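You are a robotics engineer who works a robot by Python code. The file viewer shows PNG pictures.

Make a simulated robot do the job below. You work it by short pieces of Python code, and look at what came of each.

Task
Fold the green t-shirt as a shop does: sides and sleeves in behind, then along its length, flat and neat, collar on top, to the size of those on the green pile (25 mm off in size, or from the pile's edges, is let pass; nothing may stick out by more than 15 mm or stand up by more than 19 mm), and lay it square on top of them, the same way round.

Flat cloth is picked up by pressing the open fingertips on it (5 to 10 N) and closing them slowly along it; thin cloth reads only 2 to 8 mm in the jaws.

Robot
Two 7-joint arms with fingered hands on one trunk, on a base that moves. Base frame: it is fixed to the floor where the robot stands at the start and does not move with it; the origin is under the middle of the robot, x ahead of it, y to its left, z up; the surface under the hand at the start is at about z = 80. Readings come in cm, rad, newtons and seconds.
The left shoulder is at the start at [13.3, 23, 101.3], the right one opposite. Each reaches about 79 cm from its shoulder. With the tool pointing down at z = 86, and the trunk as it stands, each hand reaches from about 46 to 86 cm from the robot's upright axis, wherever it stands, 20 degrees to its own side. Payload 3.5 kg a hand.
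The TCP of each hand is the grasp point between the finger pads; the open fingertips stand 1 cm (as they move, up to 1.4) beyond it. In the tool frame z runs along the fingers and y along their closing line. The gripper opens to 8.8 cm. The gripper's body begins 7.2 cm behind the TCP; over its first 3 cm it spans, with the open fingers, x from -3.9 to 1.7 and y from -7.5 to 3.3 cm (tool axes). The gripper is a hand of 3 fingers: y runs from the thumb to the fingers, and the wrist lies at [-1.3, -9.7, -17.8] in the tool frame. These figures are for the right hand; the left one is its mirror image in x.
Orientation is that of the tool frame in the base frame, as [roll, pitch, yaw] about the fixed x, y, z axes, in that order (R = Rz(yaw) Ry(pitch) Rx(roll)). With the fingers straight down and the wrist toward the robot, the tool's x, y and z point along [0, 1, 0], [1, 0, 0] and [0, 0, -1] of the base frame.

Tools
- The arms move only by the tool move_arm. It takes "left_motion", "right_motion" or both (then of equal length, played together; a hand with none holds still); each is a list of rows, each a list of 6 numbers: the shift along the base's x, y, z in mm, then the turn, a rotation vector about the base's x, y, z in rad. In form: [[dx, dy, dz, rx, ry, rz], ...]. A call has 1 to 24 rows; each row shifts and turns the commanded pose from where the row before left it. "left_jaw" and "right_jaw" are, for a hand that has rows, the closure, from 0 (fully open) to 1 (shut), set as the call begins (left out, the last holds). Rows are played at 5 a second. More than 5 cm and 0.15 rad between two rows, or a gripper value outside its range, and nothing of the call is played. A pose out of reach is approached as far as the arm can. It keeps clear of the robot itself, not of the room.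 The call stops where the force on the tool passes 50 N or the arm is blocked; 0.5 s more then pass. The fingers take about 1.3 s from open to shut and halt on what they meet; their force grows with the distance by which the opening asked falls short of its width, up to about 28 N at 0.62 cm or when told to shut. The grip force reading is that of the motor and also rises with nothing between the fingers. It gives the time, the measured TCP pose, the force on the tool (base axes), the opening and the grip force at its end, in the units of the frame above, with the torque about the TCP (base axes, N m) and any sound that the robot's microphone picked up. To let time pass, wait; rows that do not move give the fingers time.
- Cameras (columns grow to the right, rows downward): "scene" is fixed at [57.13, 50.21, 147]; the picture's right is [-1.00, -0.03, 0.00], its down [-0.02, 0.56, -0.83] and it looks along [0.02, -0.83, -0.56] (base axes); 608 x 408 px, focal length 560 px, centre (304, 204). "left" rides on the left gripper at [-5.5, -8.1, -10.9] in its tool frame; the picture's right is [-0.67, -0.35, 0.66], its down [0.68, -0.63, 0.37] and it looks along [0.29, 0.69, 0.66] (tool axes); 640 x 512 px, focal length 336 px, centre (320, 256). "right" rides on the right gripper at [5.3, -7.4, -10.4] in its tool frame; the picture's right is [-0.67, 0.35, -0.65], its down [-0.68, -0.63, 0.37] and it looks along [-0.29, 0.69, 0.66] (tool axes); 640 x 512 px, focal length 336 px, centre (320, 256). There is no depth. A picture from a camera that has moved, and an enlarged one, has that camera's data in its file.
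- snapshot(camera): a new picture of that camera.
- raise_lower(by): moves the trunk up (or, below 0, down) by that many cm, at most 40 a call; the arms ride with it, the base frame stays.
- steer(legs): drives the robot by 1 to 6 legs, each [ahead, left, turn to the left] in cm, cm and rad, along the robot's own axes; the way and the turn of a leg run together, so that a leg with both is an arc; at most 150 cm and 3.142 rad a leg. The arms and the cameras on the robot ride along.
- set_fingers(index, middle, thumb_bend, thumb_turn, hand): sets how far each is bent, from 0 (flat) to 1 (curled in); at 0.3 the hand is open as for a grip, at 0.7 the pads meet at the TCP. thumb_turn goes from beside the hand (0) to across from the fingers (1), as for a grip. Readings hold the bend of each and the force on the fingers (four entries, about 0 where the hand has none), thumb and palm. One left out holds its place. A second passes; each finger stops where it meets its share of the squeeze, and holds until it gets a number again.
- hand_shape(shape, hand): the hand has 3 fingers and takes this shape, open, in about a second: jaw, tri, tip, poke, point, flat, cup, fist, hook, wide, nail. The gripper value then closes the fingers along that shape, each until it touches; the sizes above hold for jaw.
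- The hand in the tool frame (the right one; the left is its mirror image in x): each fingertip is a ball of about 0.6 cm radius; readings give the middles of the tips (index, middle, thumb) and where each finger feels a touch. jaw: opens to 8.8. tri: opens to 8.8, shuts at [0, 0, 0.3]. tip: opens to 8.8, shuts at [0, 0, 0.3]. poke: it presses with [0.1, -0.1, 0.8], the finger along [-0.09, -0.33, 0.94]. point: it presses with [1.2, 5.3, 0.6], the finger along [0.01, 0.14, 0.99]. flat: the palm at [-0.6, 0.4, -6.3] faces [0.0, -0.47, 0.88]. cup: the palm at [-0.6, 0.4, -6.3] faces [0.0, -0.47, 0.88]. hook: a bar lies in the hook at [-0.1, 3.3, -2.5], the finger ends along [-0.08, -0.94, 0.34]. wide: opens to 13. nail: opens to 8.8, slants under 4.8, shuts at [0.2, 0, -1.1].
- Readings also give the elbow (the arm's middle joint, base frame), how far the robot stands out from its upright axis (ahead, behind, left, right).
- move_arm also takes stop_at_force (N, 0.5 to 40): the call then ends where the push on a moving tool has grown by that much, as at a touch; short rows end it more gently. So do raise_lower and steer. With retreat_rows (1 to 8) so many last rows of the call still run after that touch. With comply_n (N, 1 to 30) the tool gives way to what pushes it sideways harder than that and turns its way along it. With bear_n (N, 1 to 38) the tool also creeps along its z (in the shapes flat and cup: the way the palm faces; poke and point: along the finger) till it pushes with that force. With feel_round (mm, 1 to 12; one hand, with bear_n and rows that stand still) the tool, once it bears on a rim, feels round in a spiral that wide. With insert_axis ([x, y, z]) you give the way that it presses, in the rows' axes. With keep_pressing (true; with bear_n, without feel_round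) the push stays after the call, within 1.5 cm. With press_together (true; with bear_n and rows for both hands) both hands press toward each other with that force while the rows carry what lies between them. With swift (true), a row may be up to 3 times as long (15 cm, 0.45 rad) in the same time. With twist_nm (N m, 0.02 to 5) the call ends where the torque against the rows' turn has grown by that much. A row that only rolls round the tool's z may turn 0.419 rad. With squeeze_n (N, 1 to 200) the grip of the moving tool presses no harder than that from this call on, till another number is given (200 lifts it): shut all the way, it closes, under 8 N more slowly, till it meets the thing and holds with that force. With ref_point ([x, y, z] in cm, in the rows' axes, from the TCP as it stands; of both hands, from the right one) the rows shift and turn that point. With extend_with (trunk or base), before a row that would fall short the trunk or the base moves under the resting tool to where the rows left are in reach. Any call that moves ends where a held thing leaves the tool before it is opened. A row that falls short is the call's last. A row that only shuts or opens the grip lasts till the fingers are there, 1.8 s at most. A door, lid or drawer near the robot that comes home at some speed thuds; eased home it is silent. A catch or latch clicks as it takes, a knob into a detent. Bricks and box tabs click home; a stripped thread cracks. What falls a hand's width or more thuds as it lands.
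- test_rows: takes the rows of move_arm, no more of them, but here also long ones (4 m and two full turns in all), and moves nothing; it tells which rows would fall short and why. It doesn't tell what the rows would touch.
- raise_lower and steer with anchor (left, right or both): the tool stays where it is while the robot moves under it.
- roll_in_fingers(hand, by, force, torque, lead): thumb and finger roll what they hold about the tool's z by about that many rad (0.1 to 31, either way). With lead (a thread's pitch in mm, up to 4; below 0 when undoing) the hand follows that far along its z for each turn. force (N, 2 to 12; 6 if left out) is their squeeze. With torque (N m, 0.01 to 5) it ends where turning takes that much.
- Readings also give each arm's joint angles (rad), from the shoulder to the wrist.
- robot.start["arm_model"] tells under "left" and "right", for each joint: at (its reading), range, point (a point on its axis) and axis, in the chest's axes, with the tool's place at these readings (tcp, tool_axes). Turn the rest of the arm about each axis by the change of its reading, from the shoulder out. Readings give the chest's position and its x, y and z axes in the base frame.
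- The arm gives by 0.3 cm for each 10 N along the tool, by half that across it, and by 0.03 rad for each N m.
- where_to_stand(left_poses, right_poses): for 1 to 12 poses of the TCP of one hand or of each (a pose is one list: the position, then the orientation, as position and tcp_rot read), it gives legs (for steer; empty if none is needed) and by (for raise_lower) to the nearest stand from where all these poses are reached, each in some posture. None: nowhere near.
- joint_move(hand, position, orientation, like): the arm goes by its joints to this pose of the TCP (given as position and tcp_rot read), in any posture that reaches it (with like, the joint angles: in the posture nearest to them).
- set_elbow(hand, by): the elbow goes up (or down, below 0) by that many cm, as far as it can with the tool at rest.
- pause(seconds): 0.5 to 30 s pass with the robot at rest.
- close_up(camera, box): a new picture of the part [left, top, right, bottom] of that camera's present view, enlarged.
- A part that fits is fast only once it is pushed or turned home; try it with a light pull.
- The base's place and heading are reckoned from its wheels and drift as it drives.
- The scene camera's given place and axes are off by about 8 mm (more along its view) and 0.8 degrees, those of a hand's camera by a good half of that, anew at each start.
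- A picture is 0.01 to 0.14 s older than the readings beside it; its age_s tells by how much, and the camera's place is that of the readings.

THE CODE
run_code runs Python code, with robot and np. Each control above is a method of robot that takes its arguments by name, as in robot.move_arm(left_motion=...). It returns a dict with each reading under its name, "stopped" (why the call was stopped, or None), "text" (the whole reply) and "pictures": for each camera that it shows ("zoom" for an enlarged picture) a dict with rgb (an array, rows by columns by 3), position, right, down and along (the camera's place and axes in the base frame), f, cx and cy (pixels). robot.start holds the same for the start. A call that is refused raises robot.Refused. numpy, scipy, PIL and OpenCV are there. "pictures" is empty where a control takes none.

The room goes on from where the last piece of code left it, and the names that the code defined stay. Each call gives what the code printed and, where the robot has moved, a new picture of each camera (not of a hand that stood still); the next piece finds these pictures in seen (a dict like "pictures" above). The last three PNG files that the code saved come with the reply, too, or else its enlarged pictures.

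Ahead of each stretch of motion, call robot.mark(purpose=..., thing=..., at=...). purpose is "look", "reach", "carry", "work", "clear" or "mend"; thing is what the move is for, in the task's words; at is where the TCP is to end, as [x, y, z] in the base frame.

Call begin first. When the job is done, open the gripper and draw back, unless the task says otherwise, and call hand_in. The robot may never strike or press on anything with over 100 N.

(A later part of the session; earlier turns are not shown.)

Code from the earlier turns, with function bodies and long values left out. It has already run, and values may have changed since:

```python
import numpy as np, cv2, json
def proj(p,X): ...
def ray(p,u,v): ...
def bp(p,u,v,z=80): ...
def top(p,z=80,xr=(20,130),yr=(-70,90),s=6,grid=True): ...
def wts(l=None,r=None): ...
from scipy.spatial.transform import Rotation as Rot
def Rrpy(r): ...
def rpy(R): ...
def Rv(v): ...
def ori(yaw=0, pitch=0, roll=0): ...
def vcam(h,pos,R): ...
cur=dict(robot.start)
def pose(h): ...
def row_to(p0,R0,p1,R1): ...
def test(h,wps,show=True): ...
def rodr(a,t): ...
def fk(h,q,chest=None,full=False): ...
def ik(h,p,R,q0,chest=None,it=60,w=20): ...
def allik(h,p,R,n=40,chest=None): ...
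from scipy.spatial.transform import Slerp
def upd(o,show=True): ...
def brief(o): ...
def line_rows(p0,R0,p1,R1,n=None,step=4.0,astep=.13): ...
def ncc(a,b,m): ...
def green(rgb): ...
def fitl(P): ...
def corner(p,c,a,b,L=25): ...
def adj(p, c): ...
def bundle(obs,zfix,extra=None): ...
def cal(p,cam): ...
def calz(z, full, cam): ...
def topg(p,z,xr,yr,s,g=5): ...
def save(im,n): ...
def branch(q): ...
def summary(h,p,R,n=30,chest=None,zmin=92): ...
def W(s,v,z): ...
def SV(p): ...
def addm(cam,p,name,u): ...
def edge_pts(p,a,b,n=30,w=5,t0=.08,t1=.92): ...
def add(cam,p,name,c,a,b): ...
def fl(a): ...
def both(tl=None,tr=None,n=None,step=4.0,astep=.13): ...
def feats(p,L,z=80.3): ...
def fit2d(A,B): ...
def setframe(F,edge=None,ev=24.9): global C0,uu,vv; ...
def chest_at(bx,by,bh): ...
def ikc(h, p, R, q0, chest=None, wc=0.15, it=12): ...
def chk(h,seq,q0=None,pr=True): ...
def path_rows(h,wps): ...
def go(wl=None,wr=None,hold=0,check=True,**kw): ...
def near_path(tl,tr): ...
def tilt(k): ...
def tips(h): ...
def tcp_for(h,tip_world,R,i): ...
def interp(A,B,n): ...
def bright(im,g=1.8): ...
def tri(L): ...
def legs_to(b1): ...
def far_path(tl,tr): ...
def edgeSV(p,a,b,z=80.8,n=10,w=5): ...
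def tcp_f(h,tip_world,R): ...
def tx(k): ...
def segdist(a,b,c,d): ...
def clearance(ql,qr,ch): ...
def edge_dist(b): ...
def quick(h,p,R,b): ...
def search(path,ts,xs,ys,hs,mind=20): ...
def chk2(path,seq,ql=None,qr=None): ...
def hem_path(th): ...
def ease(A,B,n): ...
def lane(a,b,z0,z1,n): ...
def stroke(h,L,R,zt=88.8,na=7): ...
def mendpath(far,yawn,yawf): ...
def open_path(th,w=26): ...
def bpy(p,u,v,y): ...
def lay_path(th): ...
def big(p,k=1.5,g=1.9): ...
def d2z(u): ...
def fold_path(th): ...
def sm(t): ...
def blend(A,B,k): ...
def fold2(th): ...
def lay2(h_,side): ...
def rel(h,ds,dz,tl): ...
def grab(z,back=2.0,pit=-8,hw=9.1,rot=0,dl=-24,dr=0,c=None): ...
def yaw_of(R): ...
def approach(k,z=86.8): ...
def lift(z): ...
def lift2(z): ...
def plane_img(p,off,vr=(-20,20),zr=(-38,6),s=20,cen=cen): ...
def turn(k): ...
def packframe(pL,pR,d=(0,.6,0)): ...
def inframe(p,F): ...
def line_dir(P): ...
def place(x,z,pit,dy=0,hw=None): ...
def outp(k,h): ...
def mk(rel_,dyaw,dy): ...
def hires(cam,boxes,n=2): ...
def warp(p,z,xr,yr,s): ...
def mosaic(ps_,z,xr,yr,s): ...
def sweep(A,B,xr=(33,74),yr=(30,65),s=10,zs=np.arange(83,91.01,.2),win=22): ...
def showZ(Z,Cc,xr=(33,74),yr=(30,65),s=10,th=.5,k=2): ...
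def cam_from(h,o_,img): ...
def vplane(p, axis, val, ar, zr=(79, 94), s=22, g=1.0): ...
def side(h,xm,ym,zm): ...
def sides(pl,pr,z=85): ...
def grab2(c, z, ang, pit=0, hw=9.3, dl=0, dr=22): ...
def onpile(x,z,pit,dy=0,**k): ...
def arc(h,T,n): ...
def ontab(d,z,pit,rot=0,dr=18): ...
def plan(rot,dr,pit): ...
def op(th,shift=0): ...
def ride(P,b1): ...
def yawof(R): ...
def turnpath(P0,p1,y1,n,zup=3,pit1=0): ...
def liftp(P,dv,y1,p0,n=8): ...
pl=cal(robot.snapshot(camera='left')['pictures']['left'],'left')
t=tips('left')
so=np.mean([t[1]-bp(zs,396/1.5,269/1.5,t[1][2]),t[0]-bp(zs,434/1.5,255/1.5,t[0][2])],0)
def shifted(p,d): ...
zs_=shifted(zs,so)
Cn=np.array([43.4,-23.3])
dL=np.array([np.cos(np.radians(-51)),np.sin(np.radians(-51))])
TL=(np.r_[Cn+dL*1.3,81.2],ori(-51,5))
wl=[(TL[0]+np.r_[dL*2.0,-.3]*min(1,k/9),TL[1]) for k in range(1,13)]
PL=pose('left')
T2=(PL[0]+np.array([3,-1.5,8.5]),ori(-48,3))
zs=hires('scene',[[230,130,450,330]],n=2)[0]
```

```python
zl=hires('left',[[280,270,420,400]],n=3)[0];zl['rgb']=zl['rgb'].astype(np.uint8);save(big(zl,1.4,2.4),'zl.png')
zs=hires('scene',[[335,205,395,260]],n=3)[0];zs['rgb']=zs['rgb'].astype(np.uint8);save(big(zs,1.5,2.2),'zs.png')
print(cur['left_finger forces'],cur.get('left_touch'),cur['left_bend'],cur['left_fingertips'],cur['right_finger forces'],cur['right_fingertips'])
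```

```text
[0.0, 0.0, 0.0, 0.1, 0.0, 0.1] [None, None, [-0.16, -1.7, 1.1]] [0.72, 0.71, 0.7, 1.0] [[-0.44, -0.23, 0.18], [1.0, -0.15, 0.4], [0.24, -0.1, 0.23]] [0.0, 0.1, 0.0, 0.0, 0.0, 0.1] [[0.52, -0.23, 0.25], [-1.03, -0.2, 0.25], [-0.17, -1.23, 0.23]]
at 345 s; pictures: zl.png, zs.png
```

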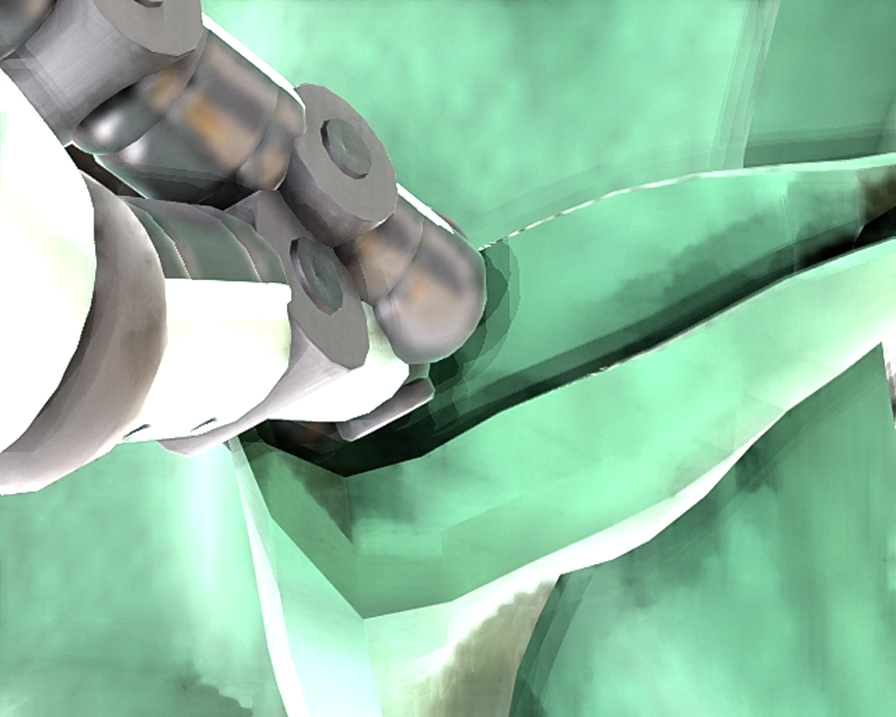

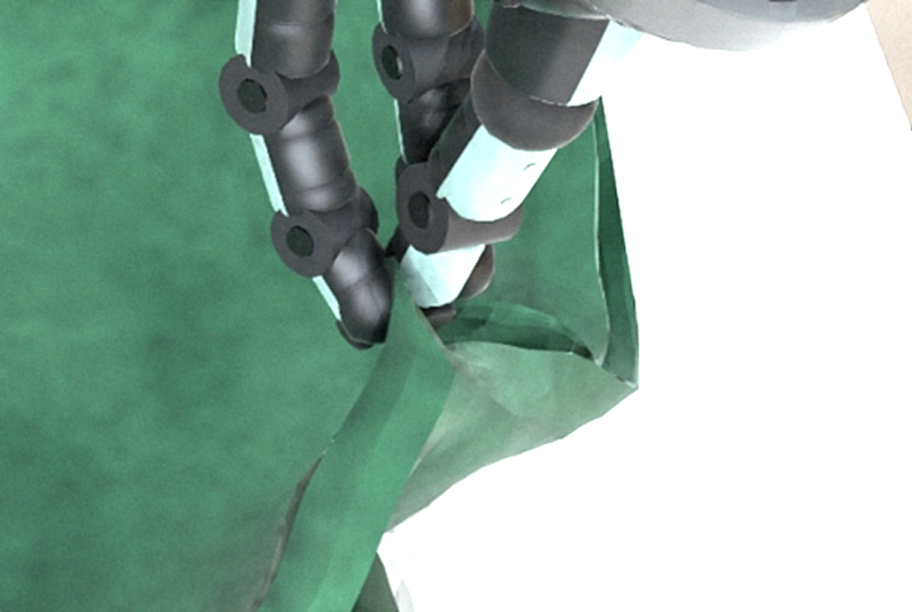

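```python
b=cur['robot x, y, heading'];b1=(16,-48,-.33)
L1=(np.array([52,-23,96.]),ori(-15,3));R1=(np.array([51.5,-55,101.]),ori(101,0))
L2=ride(L1,b1);print(L2[0],yawof(L2[1]),edge_dist(b1))
seq=[(dict(left=L1,right=R1),b),(dict(left=L2,right=R1),b1),(dict(left=((80,-58,95),ori(-20,8)),right=((54,-62,92),ori(101,8))),b1),(dict(left=((86,-61,91),ori(0,12)),right=((55,-65,83),ori(101,15))),b1),
(dict(left=((76,-63,89),ori(15,10)),right=((55,-65,83),ori(101,15))),b1),(dict(left=((67,-65,82.5),ori(30,15)),right=((55,-65,83),ori(101,15))),b1)]
chk2(None,seq)
```

```text
[ 69.72916513 -53.96694346  96.        ] -41.642537473583296 24.003500000000003
 [  1.3  -41.76   0.14] L err 0.0 m 0.53 [ 0.9  0.6 -0.4  2.   1.4 -2.   1.2] ez 97 | R err 0.0 m 0.31 [ 1.3  1.3 -0.9  1.7  2.6 -1.5 -0.5] ez 114 | clear 32
 [ 16.   -48.    -0.33] L err 0.0 m 0.52 [ 1.   0.7 -0.5  2.   1.4 -1.9  1.2] ez 99 | R err 0.0 m 0.53 [ 1.5  0.6 -1.   1.8  2.3 -1.5 -0.2] ez 112 | clear 16
 [ 16.   -48.    -0.33] L err 0.0 m 0.95 [ 1.1  0.6 -0.6  1.6  1.  -1.7  1.3] ez 101 | R err 0.0 m 0.54 [ 1.2  0.7 -0.9  1.7  2.3 -1.6 -0.5] ez 103 | clear 22
 [ 16.   -48.    -0.33] L err 0.0 m 0.75 [ 1.3  0.4 -0.7  1.1  0.7 -1.6  1.6] ez 102 | R err 0.0 m 0.55 [ 1.   0.6 -0.8  1.5  2.3 -1.6 -0.8] ez 96 | clear 24
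 [ 16.   -48.    -0.33] L err 0.0 m 0.54 [ 1.1  0.1 -0.6  1.3  0.7 -2.2  2.1] ez 97 | R err 0.0 m 0.56 [ 0.9  0.6 -0.8  1.5  2.3 -1.7 -0.8] ez 96 | clear 15
 [ 16.   -48.    -0.33] L err 0.0 m 0.22 [ 0.9 -0.2 -0.6  1.2  0.4 -2.5  2.5] ez 92 | R err 0.0 m 0.57 [ 0.9  0.6 -0.7  1.5  2.3 -1.7 -0.8] ez 95 | clear 3
at 345 s; pictures: none, as the robot has not moved
```

```python
robot.mark(purpose='mend',thing='green t-shirt: spread the hem half',at=[70,-54,96])
o=go(interp(pose('left'),L1,7),interp(pose('right'),R1,7))
o=upd(robot.steer(legs=legs_to(b1),anchor='right'));print([l for l in o['text'].split('\n') if 'short' in l],edge_dist(cur['robot x, y, heading']))
zs=hires('scene',[[130,60,470,400]],n=2)[0];zs['rgb']=zs['rgb'].astype(np.uint8);save(big(zs,1.9,2.0),'zs.png')
```

```text
t 347.7 stopped None base [1.3, -41.76, 0.135]
  left [51.99, -23.06, 96.0] [3.089, -0.002, 1.306] F [1.0, -2.0, -0.3] gap 0.0 grip 17.0 q [0.867, 0.492, -0.297, 2.0, 1.34, -2.129, 1.133]
  right [51.39, -54.8, 100.98] [-3.138, 0.0, -2.946] F [2.6, 1.0, -3.1] gap 0.0 grip 15.6 q [1.595, 1.34, -1.314, 1.747, 2.656, -1.34, -0.63]
t 352.1 stopped None base [16.36, -48.05, -0.33]
  left [70.37, -54.23, 96.01] [3.089, 0.0, 0.841] F [1.0, -0.5, -0.5] gap 0.0 grip 16.7 q [0.871, 0.494, -0.297, 2.004, 1.344, -2.133, 1.138]
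  right [52.04, -54.97, 101.04] [-3.14, -0.004, -2.951] F [2.4, -0.2, -2.5] gap 0.0 grip 15.0 q [1.812, 0.737, -1.339, 1.871, 2.471, -1.157, -0.4]
[] 23.65045
at 352 s; pictures: scene, right, left, zs.png
```

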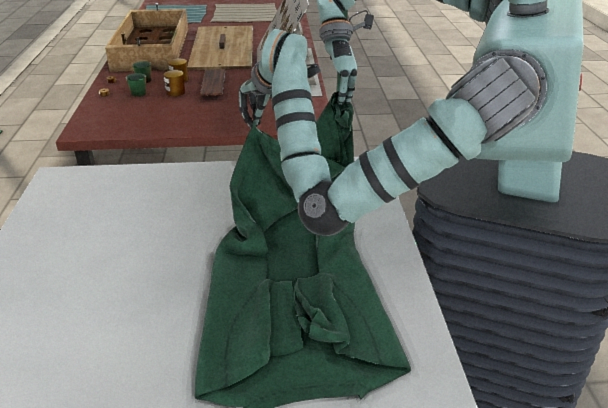

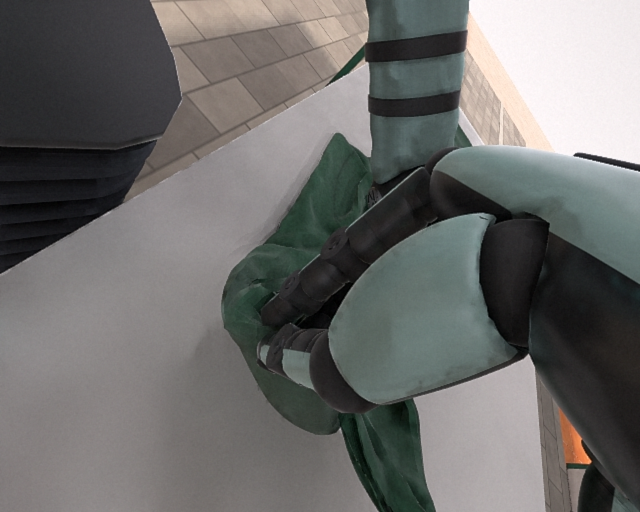

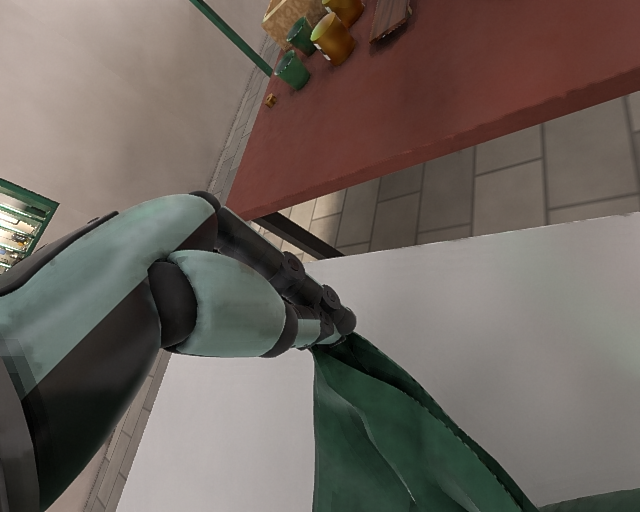

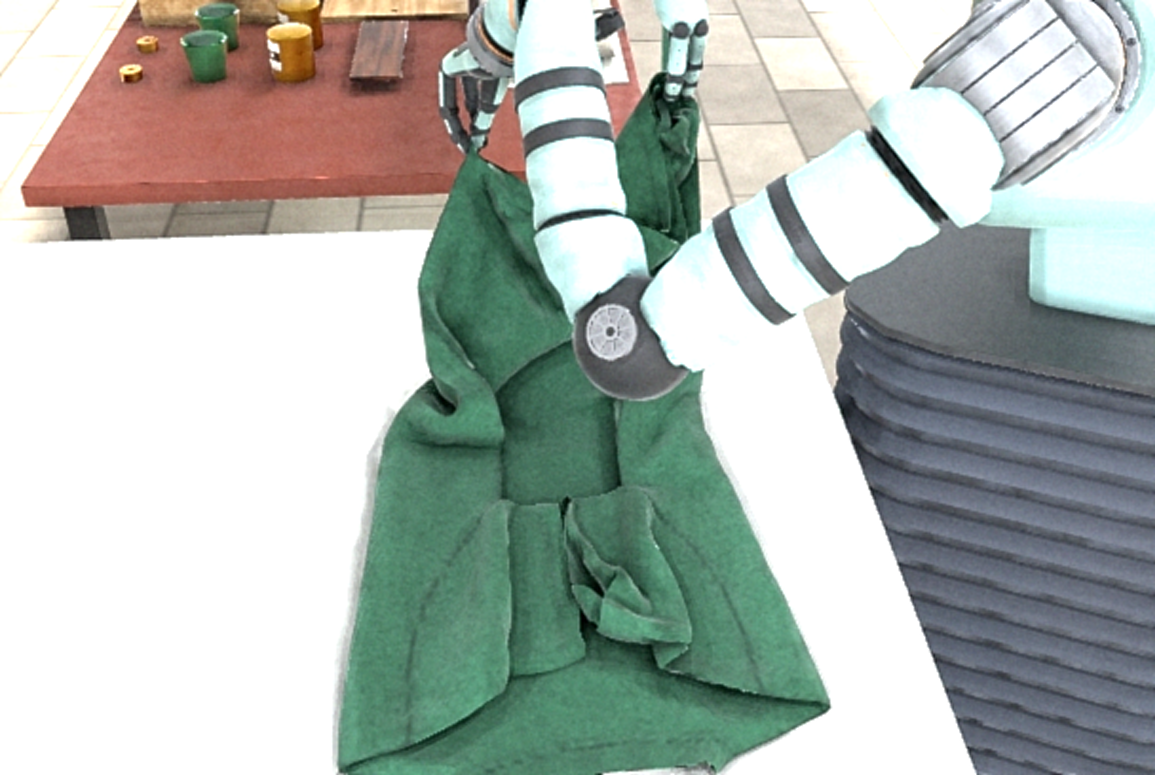

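```python
ps=cal(robot.snapshot(camera='scene')['pictures']['scene'],'scene')
save(bright(topg(ps,81.3,(35,95),(-75,8),13),1.9),'top.png')
zz=hires('scene',[[230,85,370,150]],n=2)[0];zz['rgb']=zz['rgb'].astype(np.uint8);save(big(zz,1.7,2.0),'zs.png')
print(tips('left').round(1),tips('right').round(1))
```

```text
[[ 69.8 -54.5  95.8]
 [ 70.9 -53.4  95.6]
 [ 70.5 -54.1  95.8]] [[ 51.6 -55.3 100.8]
 [ 53.1 -55.  100.8]
 [ 52.4 -56.1 100.8]]
at 353 s; pictures: top.png, zs.png
```

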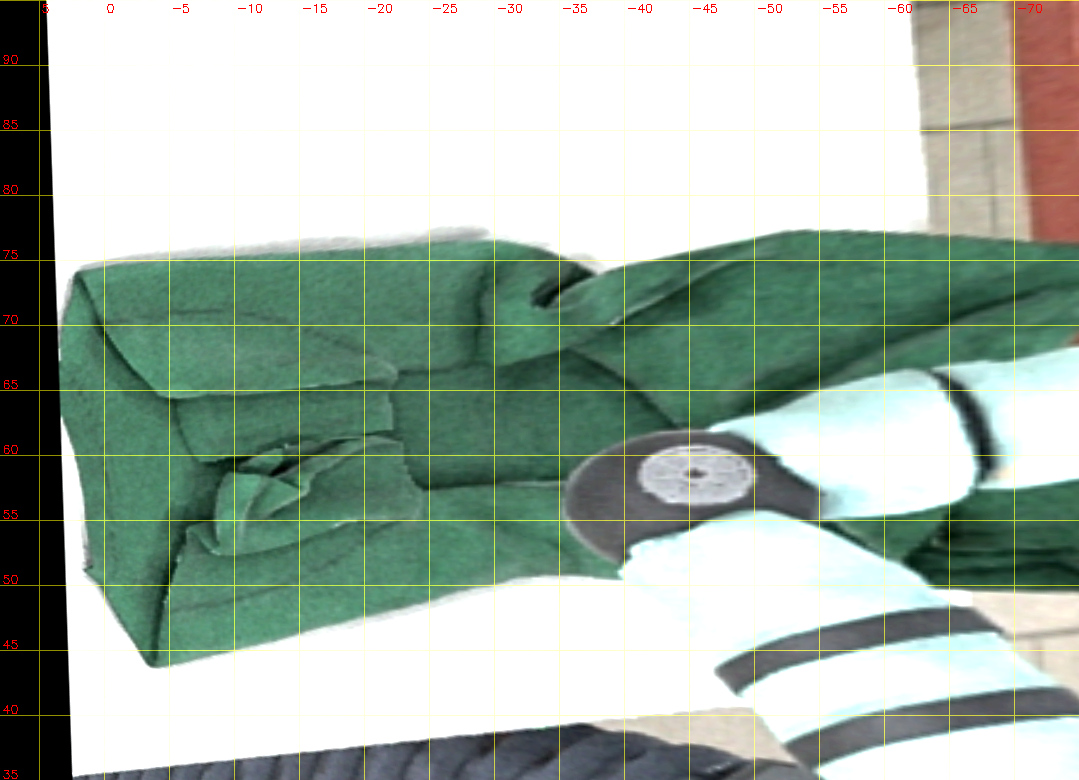

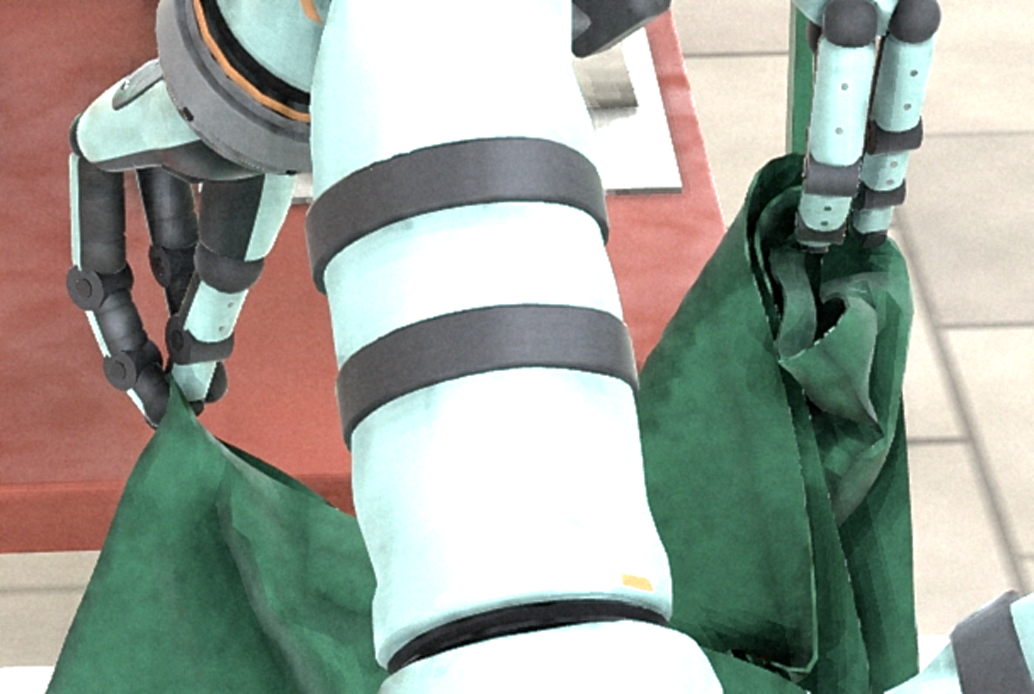

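```python
def spline(h,pts,n):
    # pts: list of (p,R) after the present pose; smooth path with n rows
    from scipy.interpolate import PchipInterpolator as PI
    P=[pose(h)]+[(np.array(p,float),R) for p,R in pts];X=np.array([p for p,R in P])
    d=np.r_[0,np.cumsum([max(np.linalg.norm(X[i+1]-X[i]),20*Rot.from_matrix(P[i+1][1]@P[i][1].T).magnitude(),1e-3) for i in range(len(P)-1)])]
    f=PI(d,X);sl=Slerp(d,Rot.from_matrix([R for p,R in P]))
    return [(f(t),sl(min(t,d[-1])).as_matrix()) for t in d[-1]*np.arange(1,n+1)/n]
t=tips('left');so=t[1]-bp(zz,152/1.7,405/1.7,t[1][2]);print(so)
robot.mark(purpose='mend',thing='green t-shirt: lay the hem half flat',at=[54,-64,83])
wl=spline('left',[((78,-55.5,96),ori(-22,8)),((81,-56.5,93.5),ori(-8,10)),((81.5,-57,91),ori(-3,10))],12)
wr=spline('right',[((52.6,-60.3,95),ori(101,6)),((53.3,-63,88.5),ori(101,12)),((53.6,-64.3,83.5),ori(101,16))],12)
o=go(wl,wr)
ps=cal(robot.snapshot(camera='scene')['pictures']['scene'],'scene')
zs=hires('scene',[[150,100,450,300]],n=2)[0];zs['rgb']=zs['rgb'].astype(np.uint8);save(big(zs,1.9,2.0),'zs.png')
```

```text
[-0.88888502 -0.31445051  0.        ]
t 356.5 stopped None base [16.35, -48.05, -0.33]
  left [81.51, -57.02, 91.01] [2.967, -0.003, 1.519] F [0.0, -0.4, -0.3] gap 0.0 grip 16.7 q [0.986, 0.321, -0.433, 1.529, 0.637, -1.925, 1.489]
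  right [53.63, -64.45, 83.5] [2.864, 0.003, -2.95] F [1.2, 0.5, -1.8] gap 0.0 grip 15.9 q [1.197, 0.817, -1.251, 1.651, 2.505, -1.18, -1.056]
at 357 s; pictures: scene, right, left, zs.png
```

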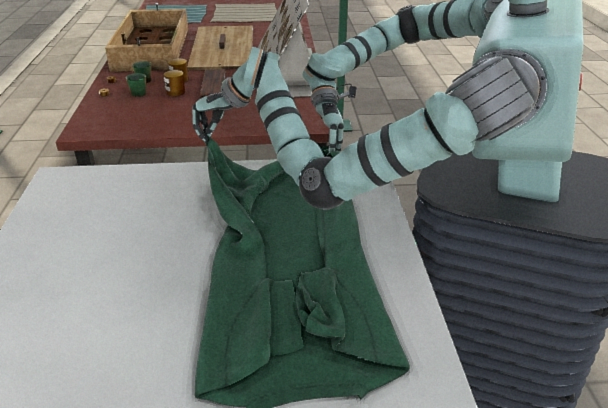

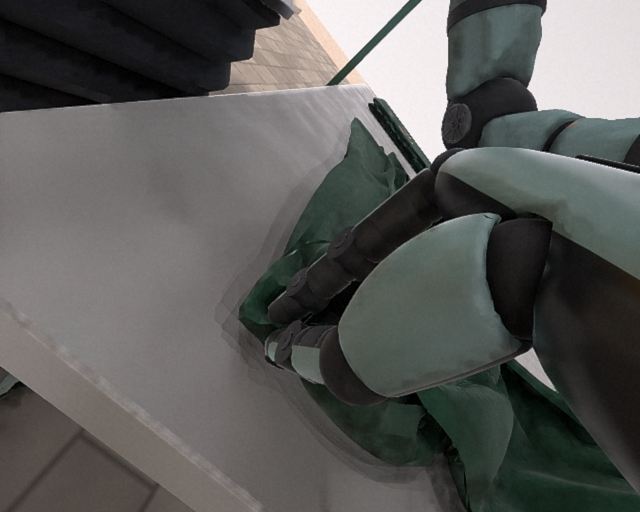

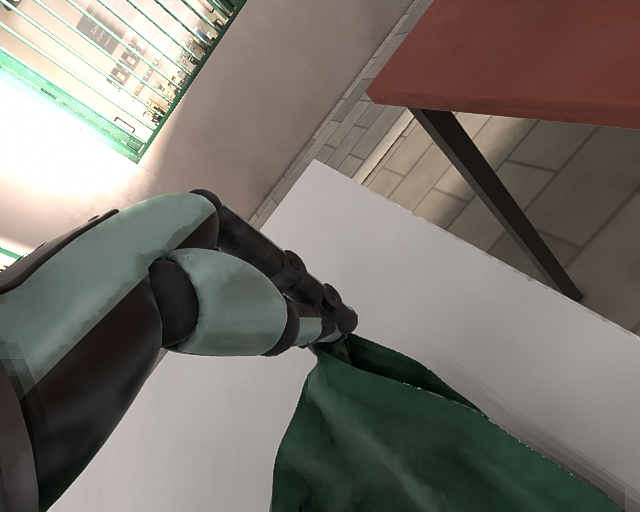

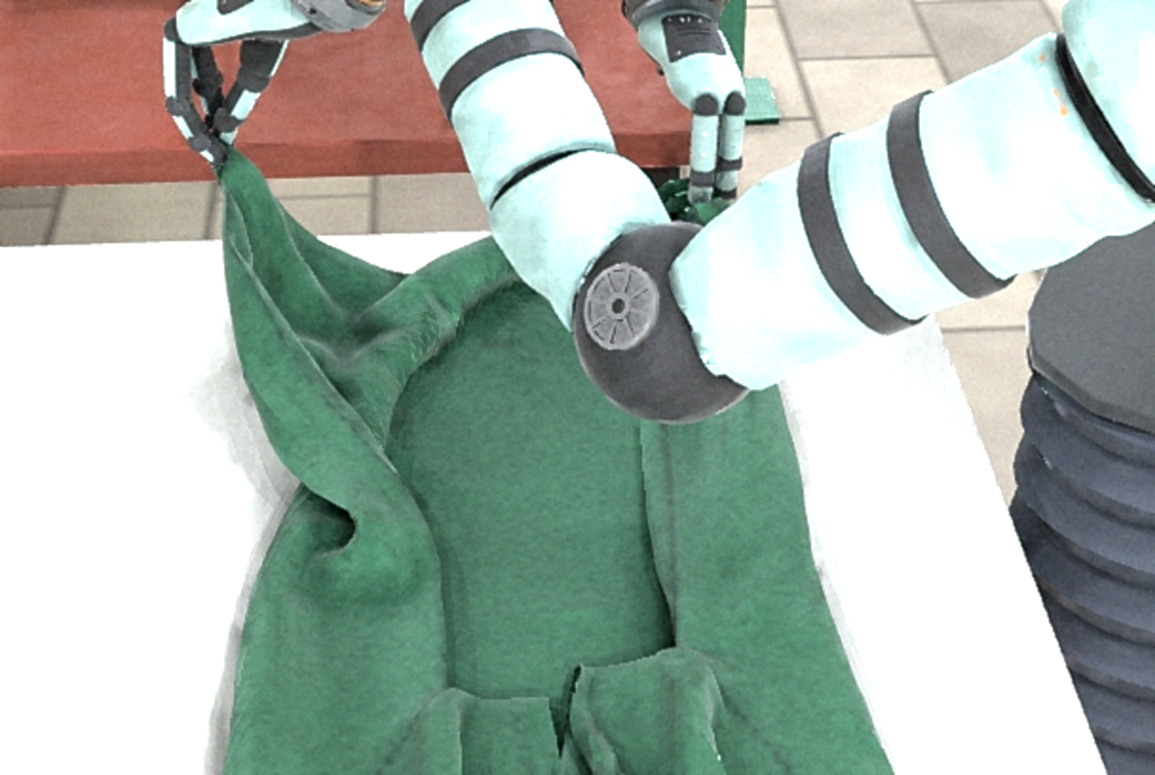

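```python
wl=spline('left',[((85.5,-58.5,90.5),ori(-3,14)),((88.5,-59,89),ori(-3,18))],6)
o=go(wl,None)
ps=cal(robot.snapshot(camera='scene')['pictures']['scene'],'scene')
zs=hires('scene',[[150,100,450,300]],n=2)[0];zs['rgb']=zs['rgb'].astype(np.uint8);save(big(zs,1.9,2.0),'zs.png')
save(bright(topg(ps,81,(35,100),(-75,8),13),1.9),'top.png')
```

```text
t 358.3 stopped None base [16.35, -48.05, -0.33]
  left [88.53, -58.93, 88.99] [2.829, 0.0, 1.518] F [-0.1, -0.5, 0.2] gap 0.0 grip 16.8 q [1.107, 0.34, -0.565, 1.189, 0.419, -1.484, 1.426]
  right [53.63, -64.44, 83.5] [2.864, 0.003, -2.95] F [1.8, 0.2, -1.2] gap 0.0 grip 15.4 q [1.199, 0.817, -1.251, 1.653, 2.503, -1.18, -1.054]
at 359 s; pictures: scene, left, zs.png, top.png
```

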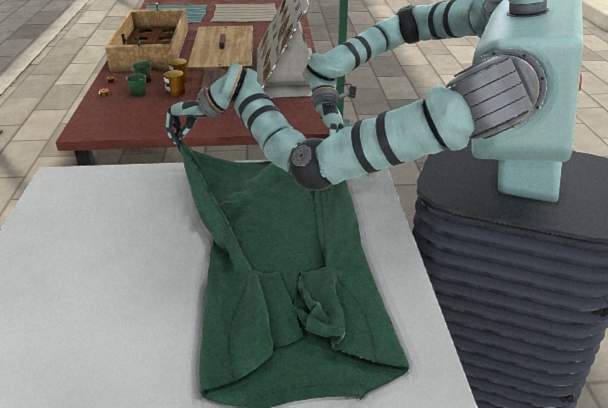

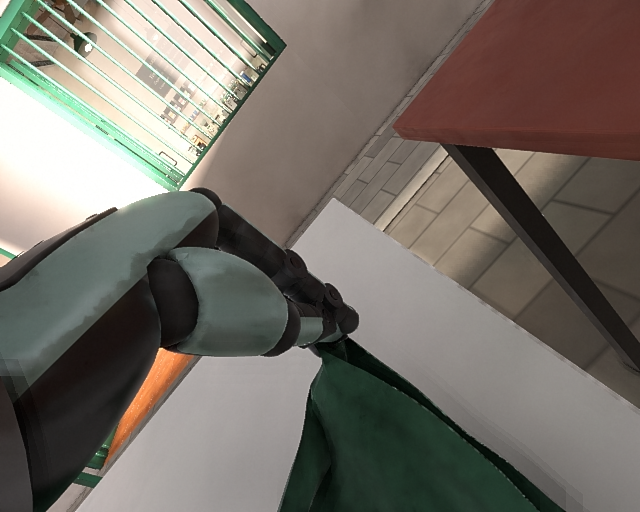

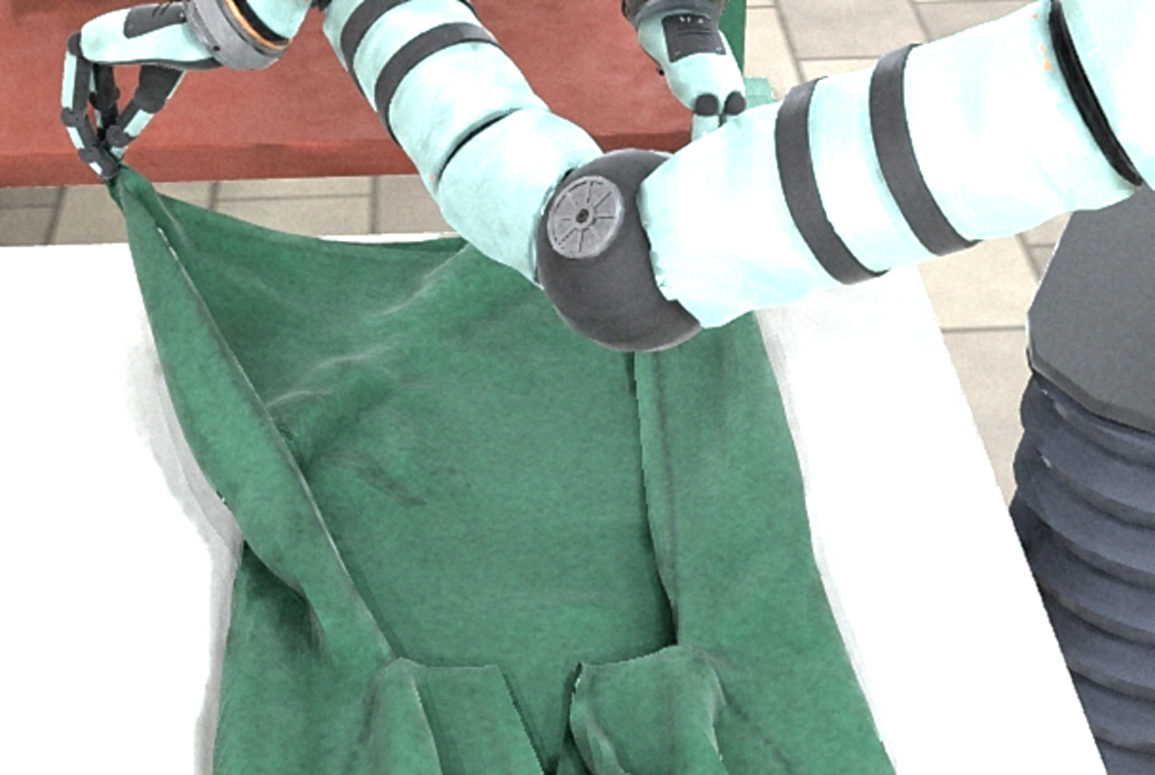

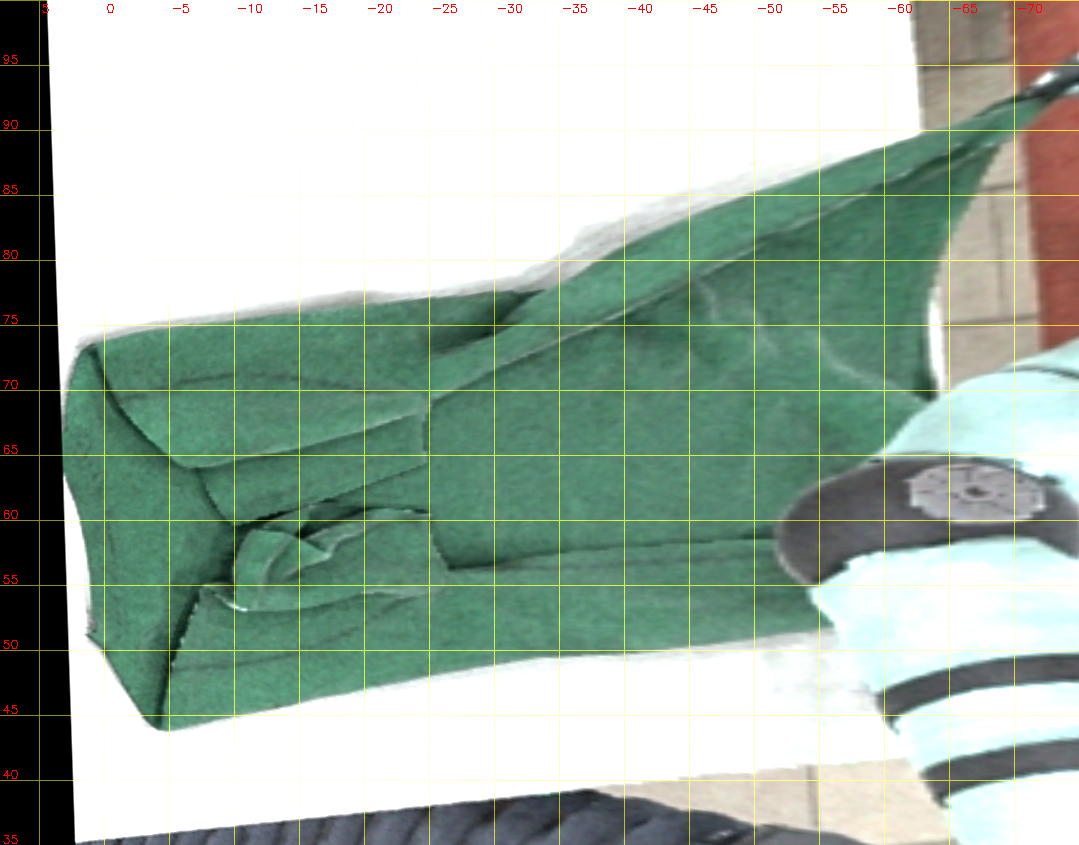

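```python
b=cur['robot x, y, heading']
R2=(np.array([49,-70,93.]),ori(75,5))
Lp=[((84,-60.5,91.5),ori(-3,12)),((78.5,-62,92.2),ori(-3,4)),((73,-63,90),ori(-3,-3)),((69,-63.6,86.3),ori(-3,-8)),((66.6,-63.9,82.6),ori(-3,-10))]
chk2(None,[(dict(left=L,right=R2),b) for L in Lp])
Lp2=[(p,ori(-25,pt)) for (p,_),pt in zip(Lp,(12,4,0,0,0))]
chk2(None,[(dict(left=L,right=R2),b) for L in Lp2])
```

```text
[ 16.35 -48.05  -0.33] L err 0.0 m 0.70 [ 1.1  0.3 -0.5  1.3  0.6 -1.8  1.5] ez 98 | R err 0.0 m 0.33 [ 1.3  1.3 -1.2  2.2  2.1 -0.9 -0.4] ez 114 | clear 27
 [ 16.35 -48.05  -0.33] L err 0.0 m 0.65 [ 1.1  0.2 -0.5  1.4  0.8 -2.1  1.6] ez 97 | R err 0.0 m 0.33 [ 1.3  1.2 -1.1  2.2  2.1 -1.  -0.3] ez 112 | clear 25
 [ 16.35 -48.05  -0.33] L err 0.0 m 0.60 [ 1.1  0.2 -0.6  1.5  1.  -2.3  1.8] ez 96 | R err 0.0 m 0.33 [ 1.2  1.2 -1.1  2.2  2.1 -1.  -0.3] ez 111 | clear 21
 [ 16.35 -48.05  -0.33] L err 0.0 m 0.59 [ 1.1  0.3 -0.7  1.5  1.1 -2.3  2. ] ez 96 | R err 0.0 m 0.34 [ 1.1  1.2 -1.   2.2  2.1 -1.1 -0.3] ez 110 | clear 18
 [ 16.35 -48.05  -0.33] L err 0.0 m 0.69 [ 1.1  0.3 -0.8  1.5  1.2 -2.2  2.1] ez 95 | R err 0.0 m 0.34 [ 1.1  1.2 -0.9  2.2  2.1 -1.1 -0.2] ez 108 | clear 15
 [ 16.35 -48.05  -0.33] L err 0.0 m 0.87 [ 1.1  0.5 -0.6  1.4  0.8 -1.4  1.1] ez 99 | R err 0.0 m 0.33 [ 1.3  1.3 -1.2  2.2  2.1 -0.9 -0.4] ez 114 | clear 31
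 [ 16.35 -48.05  -0.33] L err 0.0 m 0.85 [ 1.1  0.4 -0.6  1.5  1.  -1.7  1.3] ez 99 | R err 0.0 m 0.33 [ 1.3  1.2 -1.1  2.2  2.1 -1.  -0.3] ez 112 | clear 28
 [ 16.35 -48.05  -0.33] L err 0.0 m 0.84 [ 1.1  0.4 -0.7  1.6  1.1 -1.9  1.5] ez 98 | R err 0.0 m 0.33 [ 1.2  1.2 -1.1  2.2  2.1 -1.  -0.3] ez 111 | clear 23
 [ 16.35 -48.05  -0.33] L err 0.0 m 0.81 [ 1.1  0.4 -0.8  1.7  1.  -1.9  1.6] ez 97 | R err 0.0 m 0.34 [ 1.1  1.2 -1.   2.2  2.1 -1.1 -0.3] ez 110 | clear 19
 [ 16.35 -48.05  -0.33] L err 0.0 m 0.79 [ 1.   0.4 -0.9  1.7  0.9 -1.8  1.6] ez 95 | R err 0.0 m 0.34 [ 1.1  1.2 -0.9  2.2  2.1 -1.1 -0.2] ez 108 | clear 16
at 359 s; pictures: none, as the robot has not moved
```

```python
robot.mark(purpose='work',thing='green t-shirt: fold the far side in',at=[66.6,-63.9,82.6])
PR=pose('right')
wr=[PR,PR,(PR[0]+np.array([0,-.3,.5]),PR[1])]+spline('right',[((53.3,-65.8,86),ori(101,14)),((51.5,-68,91),ori(90,8)),((49.5,-69,93),ori(78,5))],10)[1:]
wl=spline('left',[((84,-60.5,91.5),ori(-3,12)),((78.5,-62,92.2),ori(-5,4)),((73,-63,90),ori(-7,-2)),((70,-63.4,87.3),ori(-8,-5))],12)
o=go(wl,wr,right_jaw=.55)
ps=cal(robot.snapshot(camera='scene')['pictures']['scene'],'scene')
pr=cal(robot.snapshot(camera='right')['pictures']['right'],'right');pl=cal(robot.snapshot(camera='left')['pictures']['left'],'left')
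save(big(pr,1.6,2.0),'r.png');save(big(pl,1.6,2.0),'l.png')
save(bright(topg(ps,81,(35,100),(-75,8),13),1.9),'top.png')
```

```text
t 362.6 stopped None base [16.35, -48.05, -0.33]
  left [69.93, -63.51, 87.29] [-3.056, 0.003, 1.433] F [-0.8, -0.2, -0.3] gap 0.0 grip 17.3 q [1.009, 0.229, -0.611, 1.592, 1.025, -2.244, 1.833]
  right [49.41, -68.95, 92.95] [3.049, -0.003, 2.934] F [2.6, 0.1, -1.0] gap 3.95 grip 0.0 q [1.442, 1.23, -1.346, 2.164, 2.19, -0.864, -0.443]
at 363 s; pictures: scene, right, left, r.png, l.png, top.png
```

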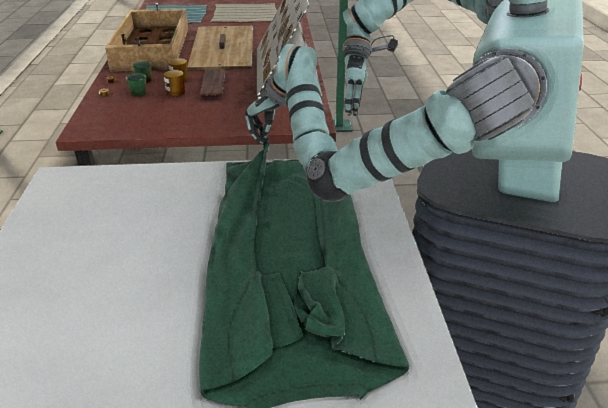

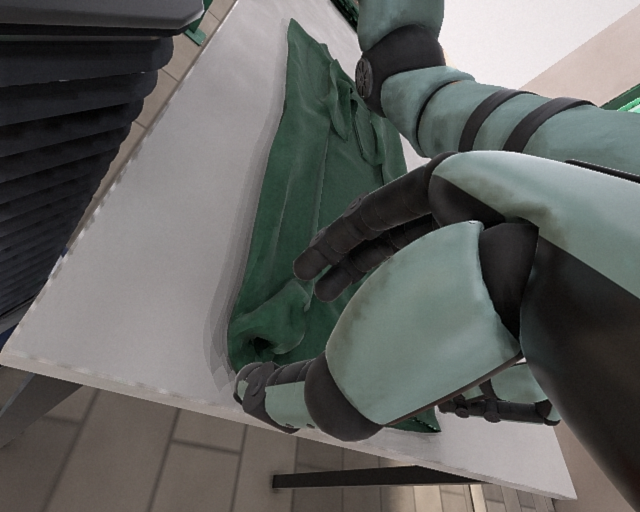

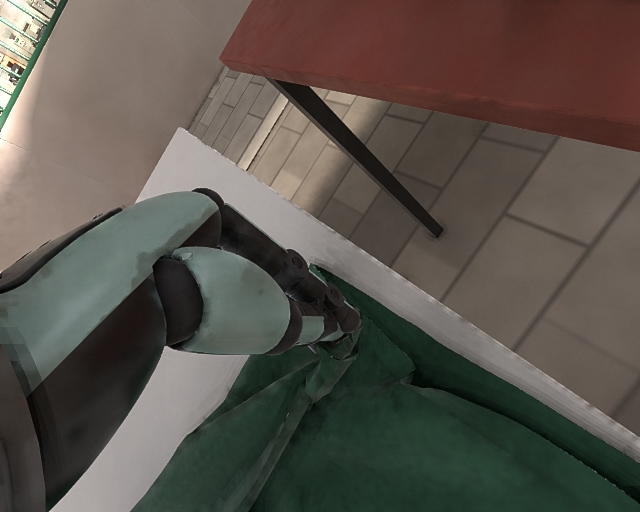

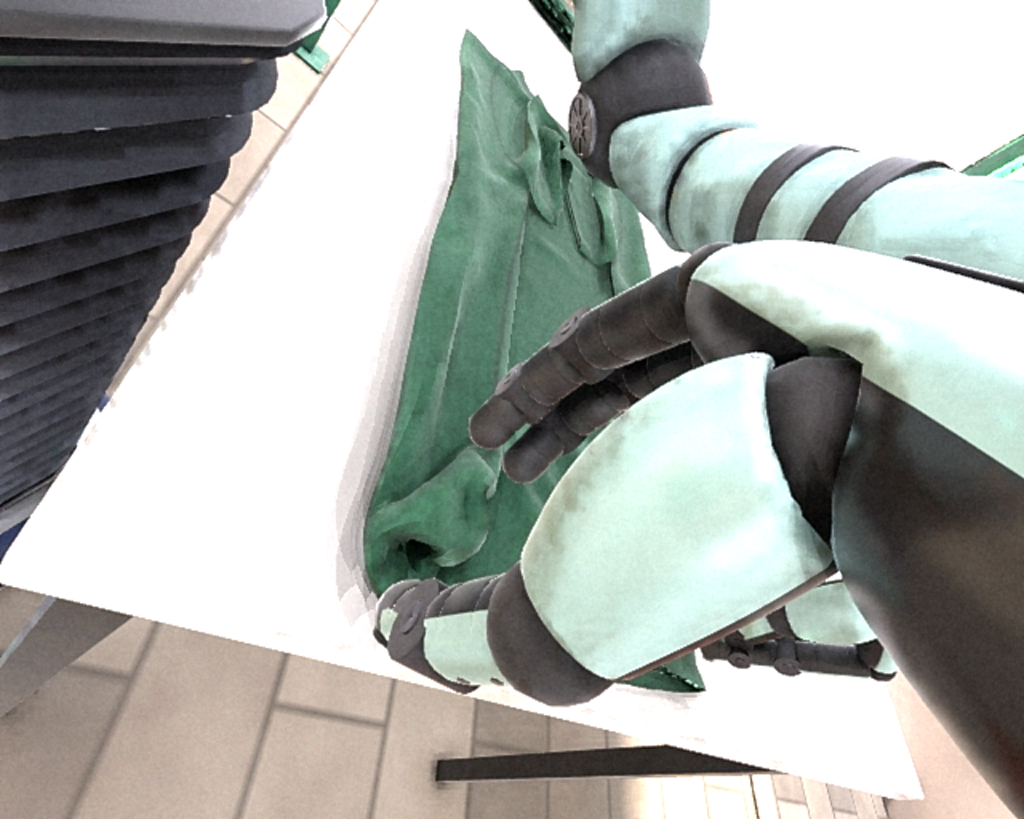

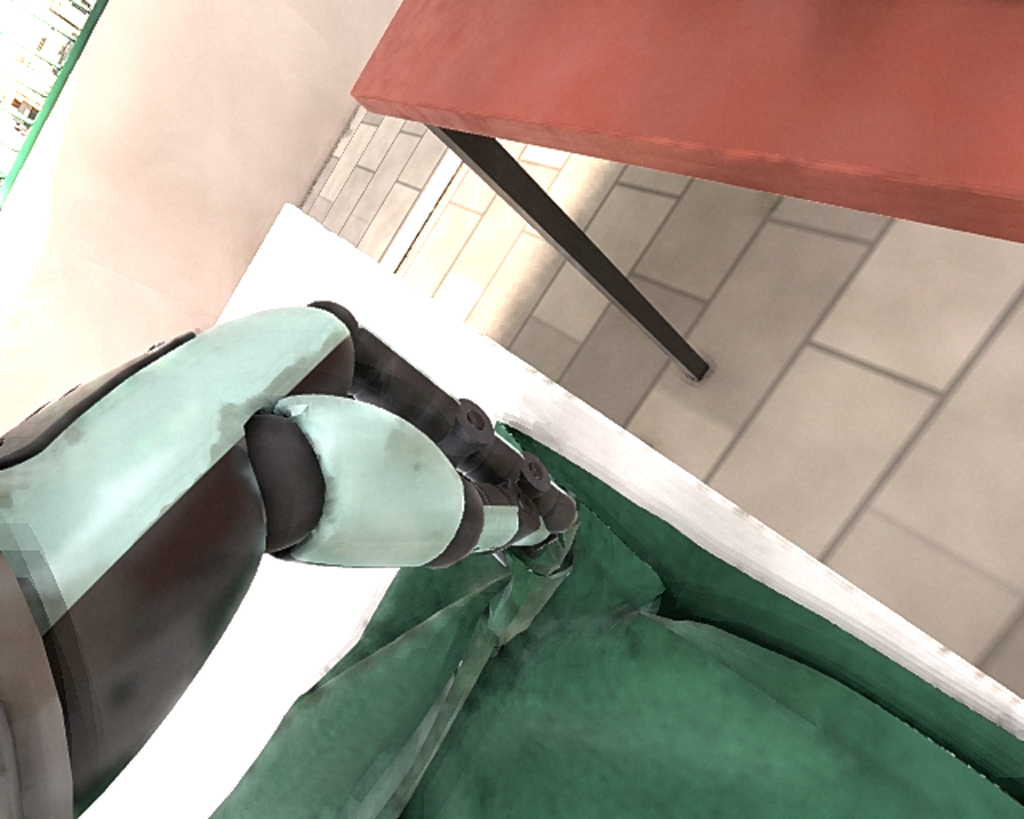

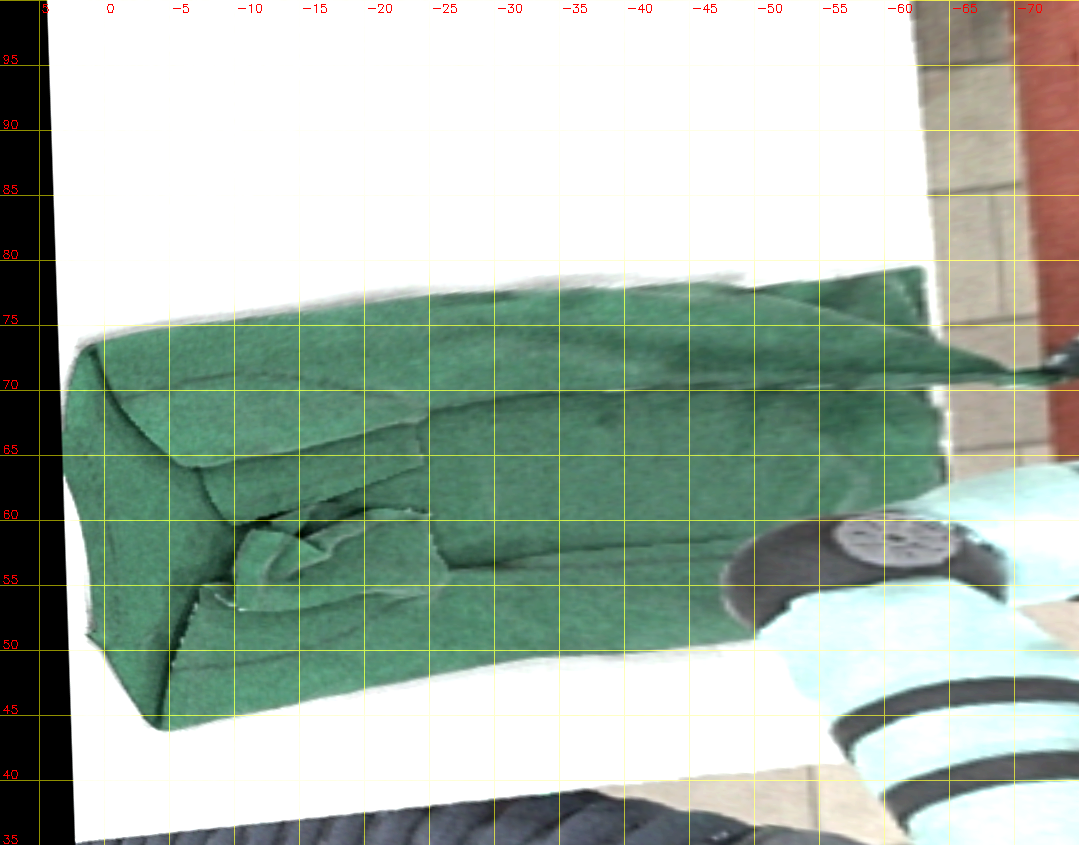

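```python
zs=hires('scene',[[210,125,320,200]],n=4)[0];zs['rgb']=zs['rgb'].astype(np.uint8);save(big(zs,1.8,2.3),'zs.png')
zl=hires('left',[[270,240,470,430]],n=3)[0];zl['rgb']=zl['rgb'].astype(np.uint8);save(big(zl,1.5,2.6),'zl.png')
zr=hires('right',[[210,260,350,380]],n=3)[0];zr['rgb']=zr['rgb'].astype(np.uint8);save(big(zr,1.5,2.4),'zr.png')
print(cur['left_fingertips'])
```

```text
[[-0.61, -0.1, 0.19], [0.96, -0.25, 0.35], [0.25, 0.16, 0.21]]
at 363 s; pictures: zs.png, zl.png, zr.png
```

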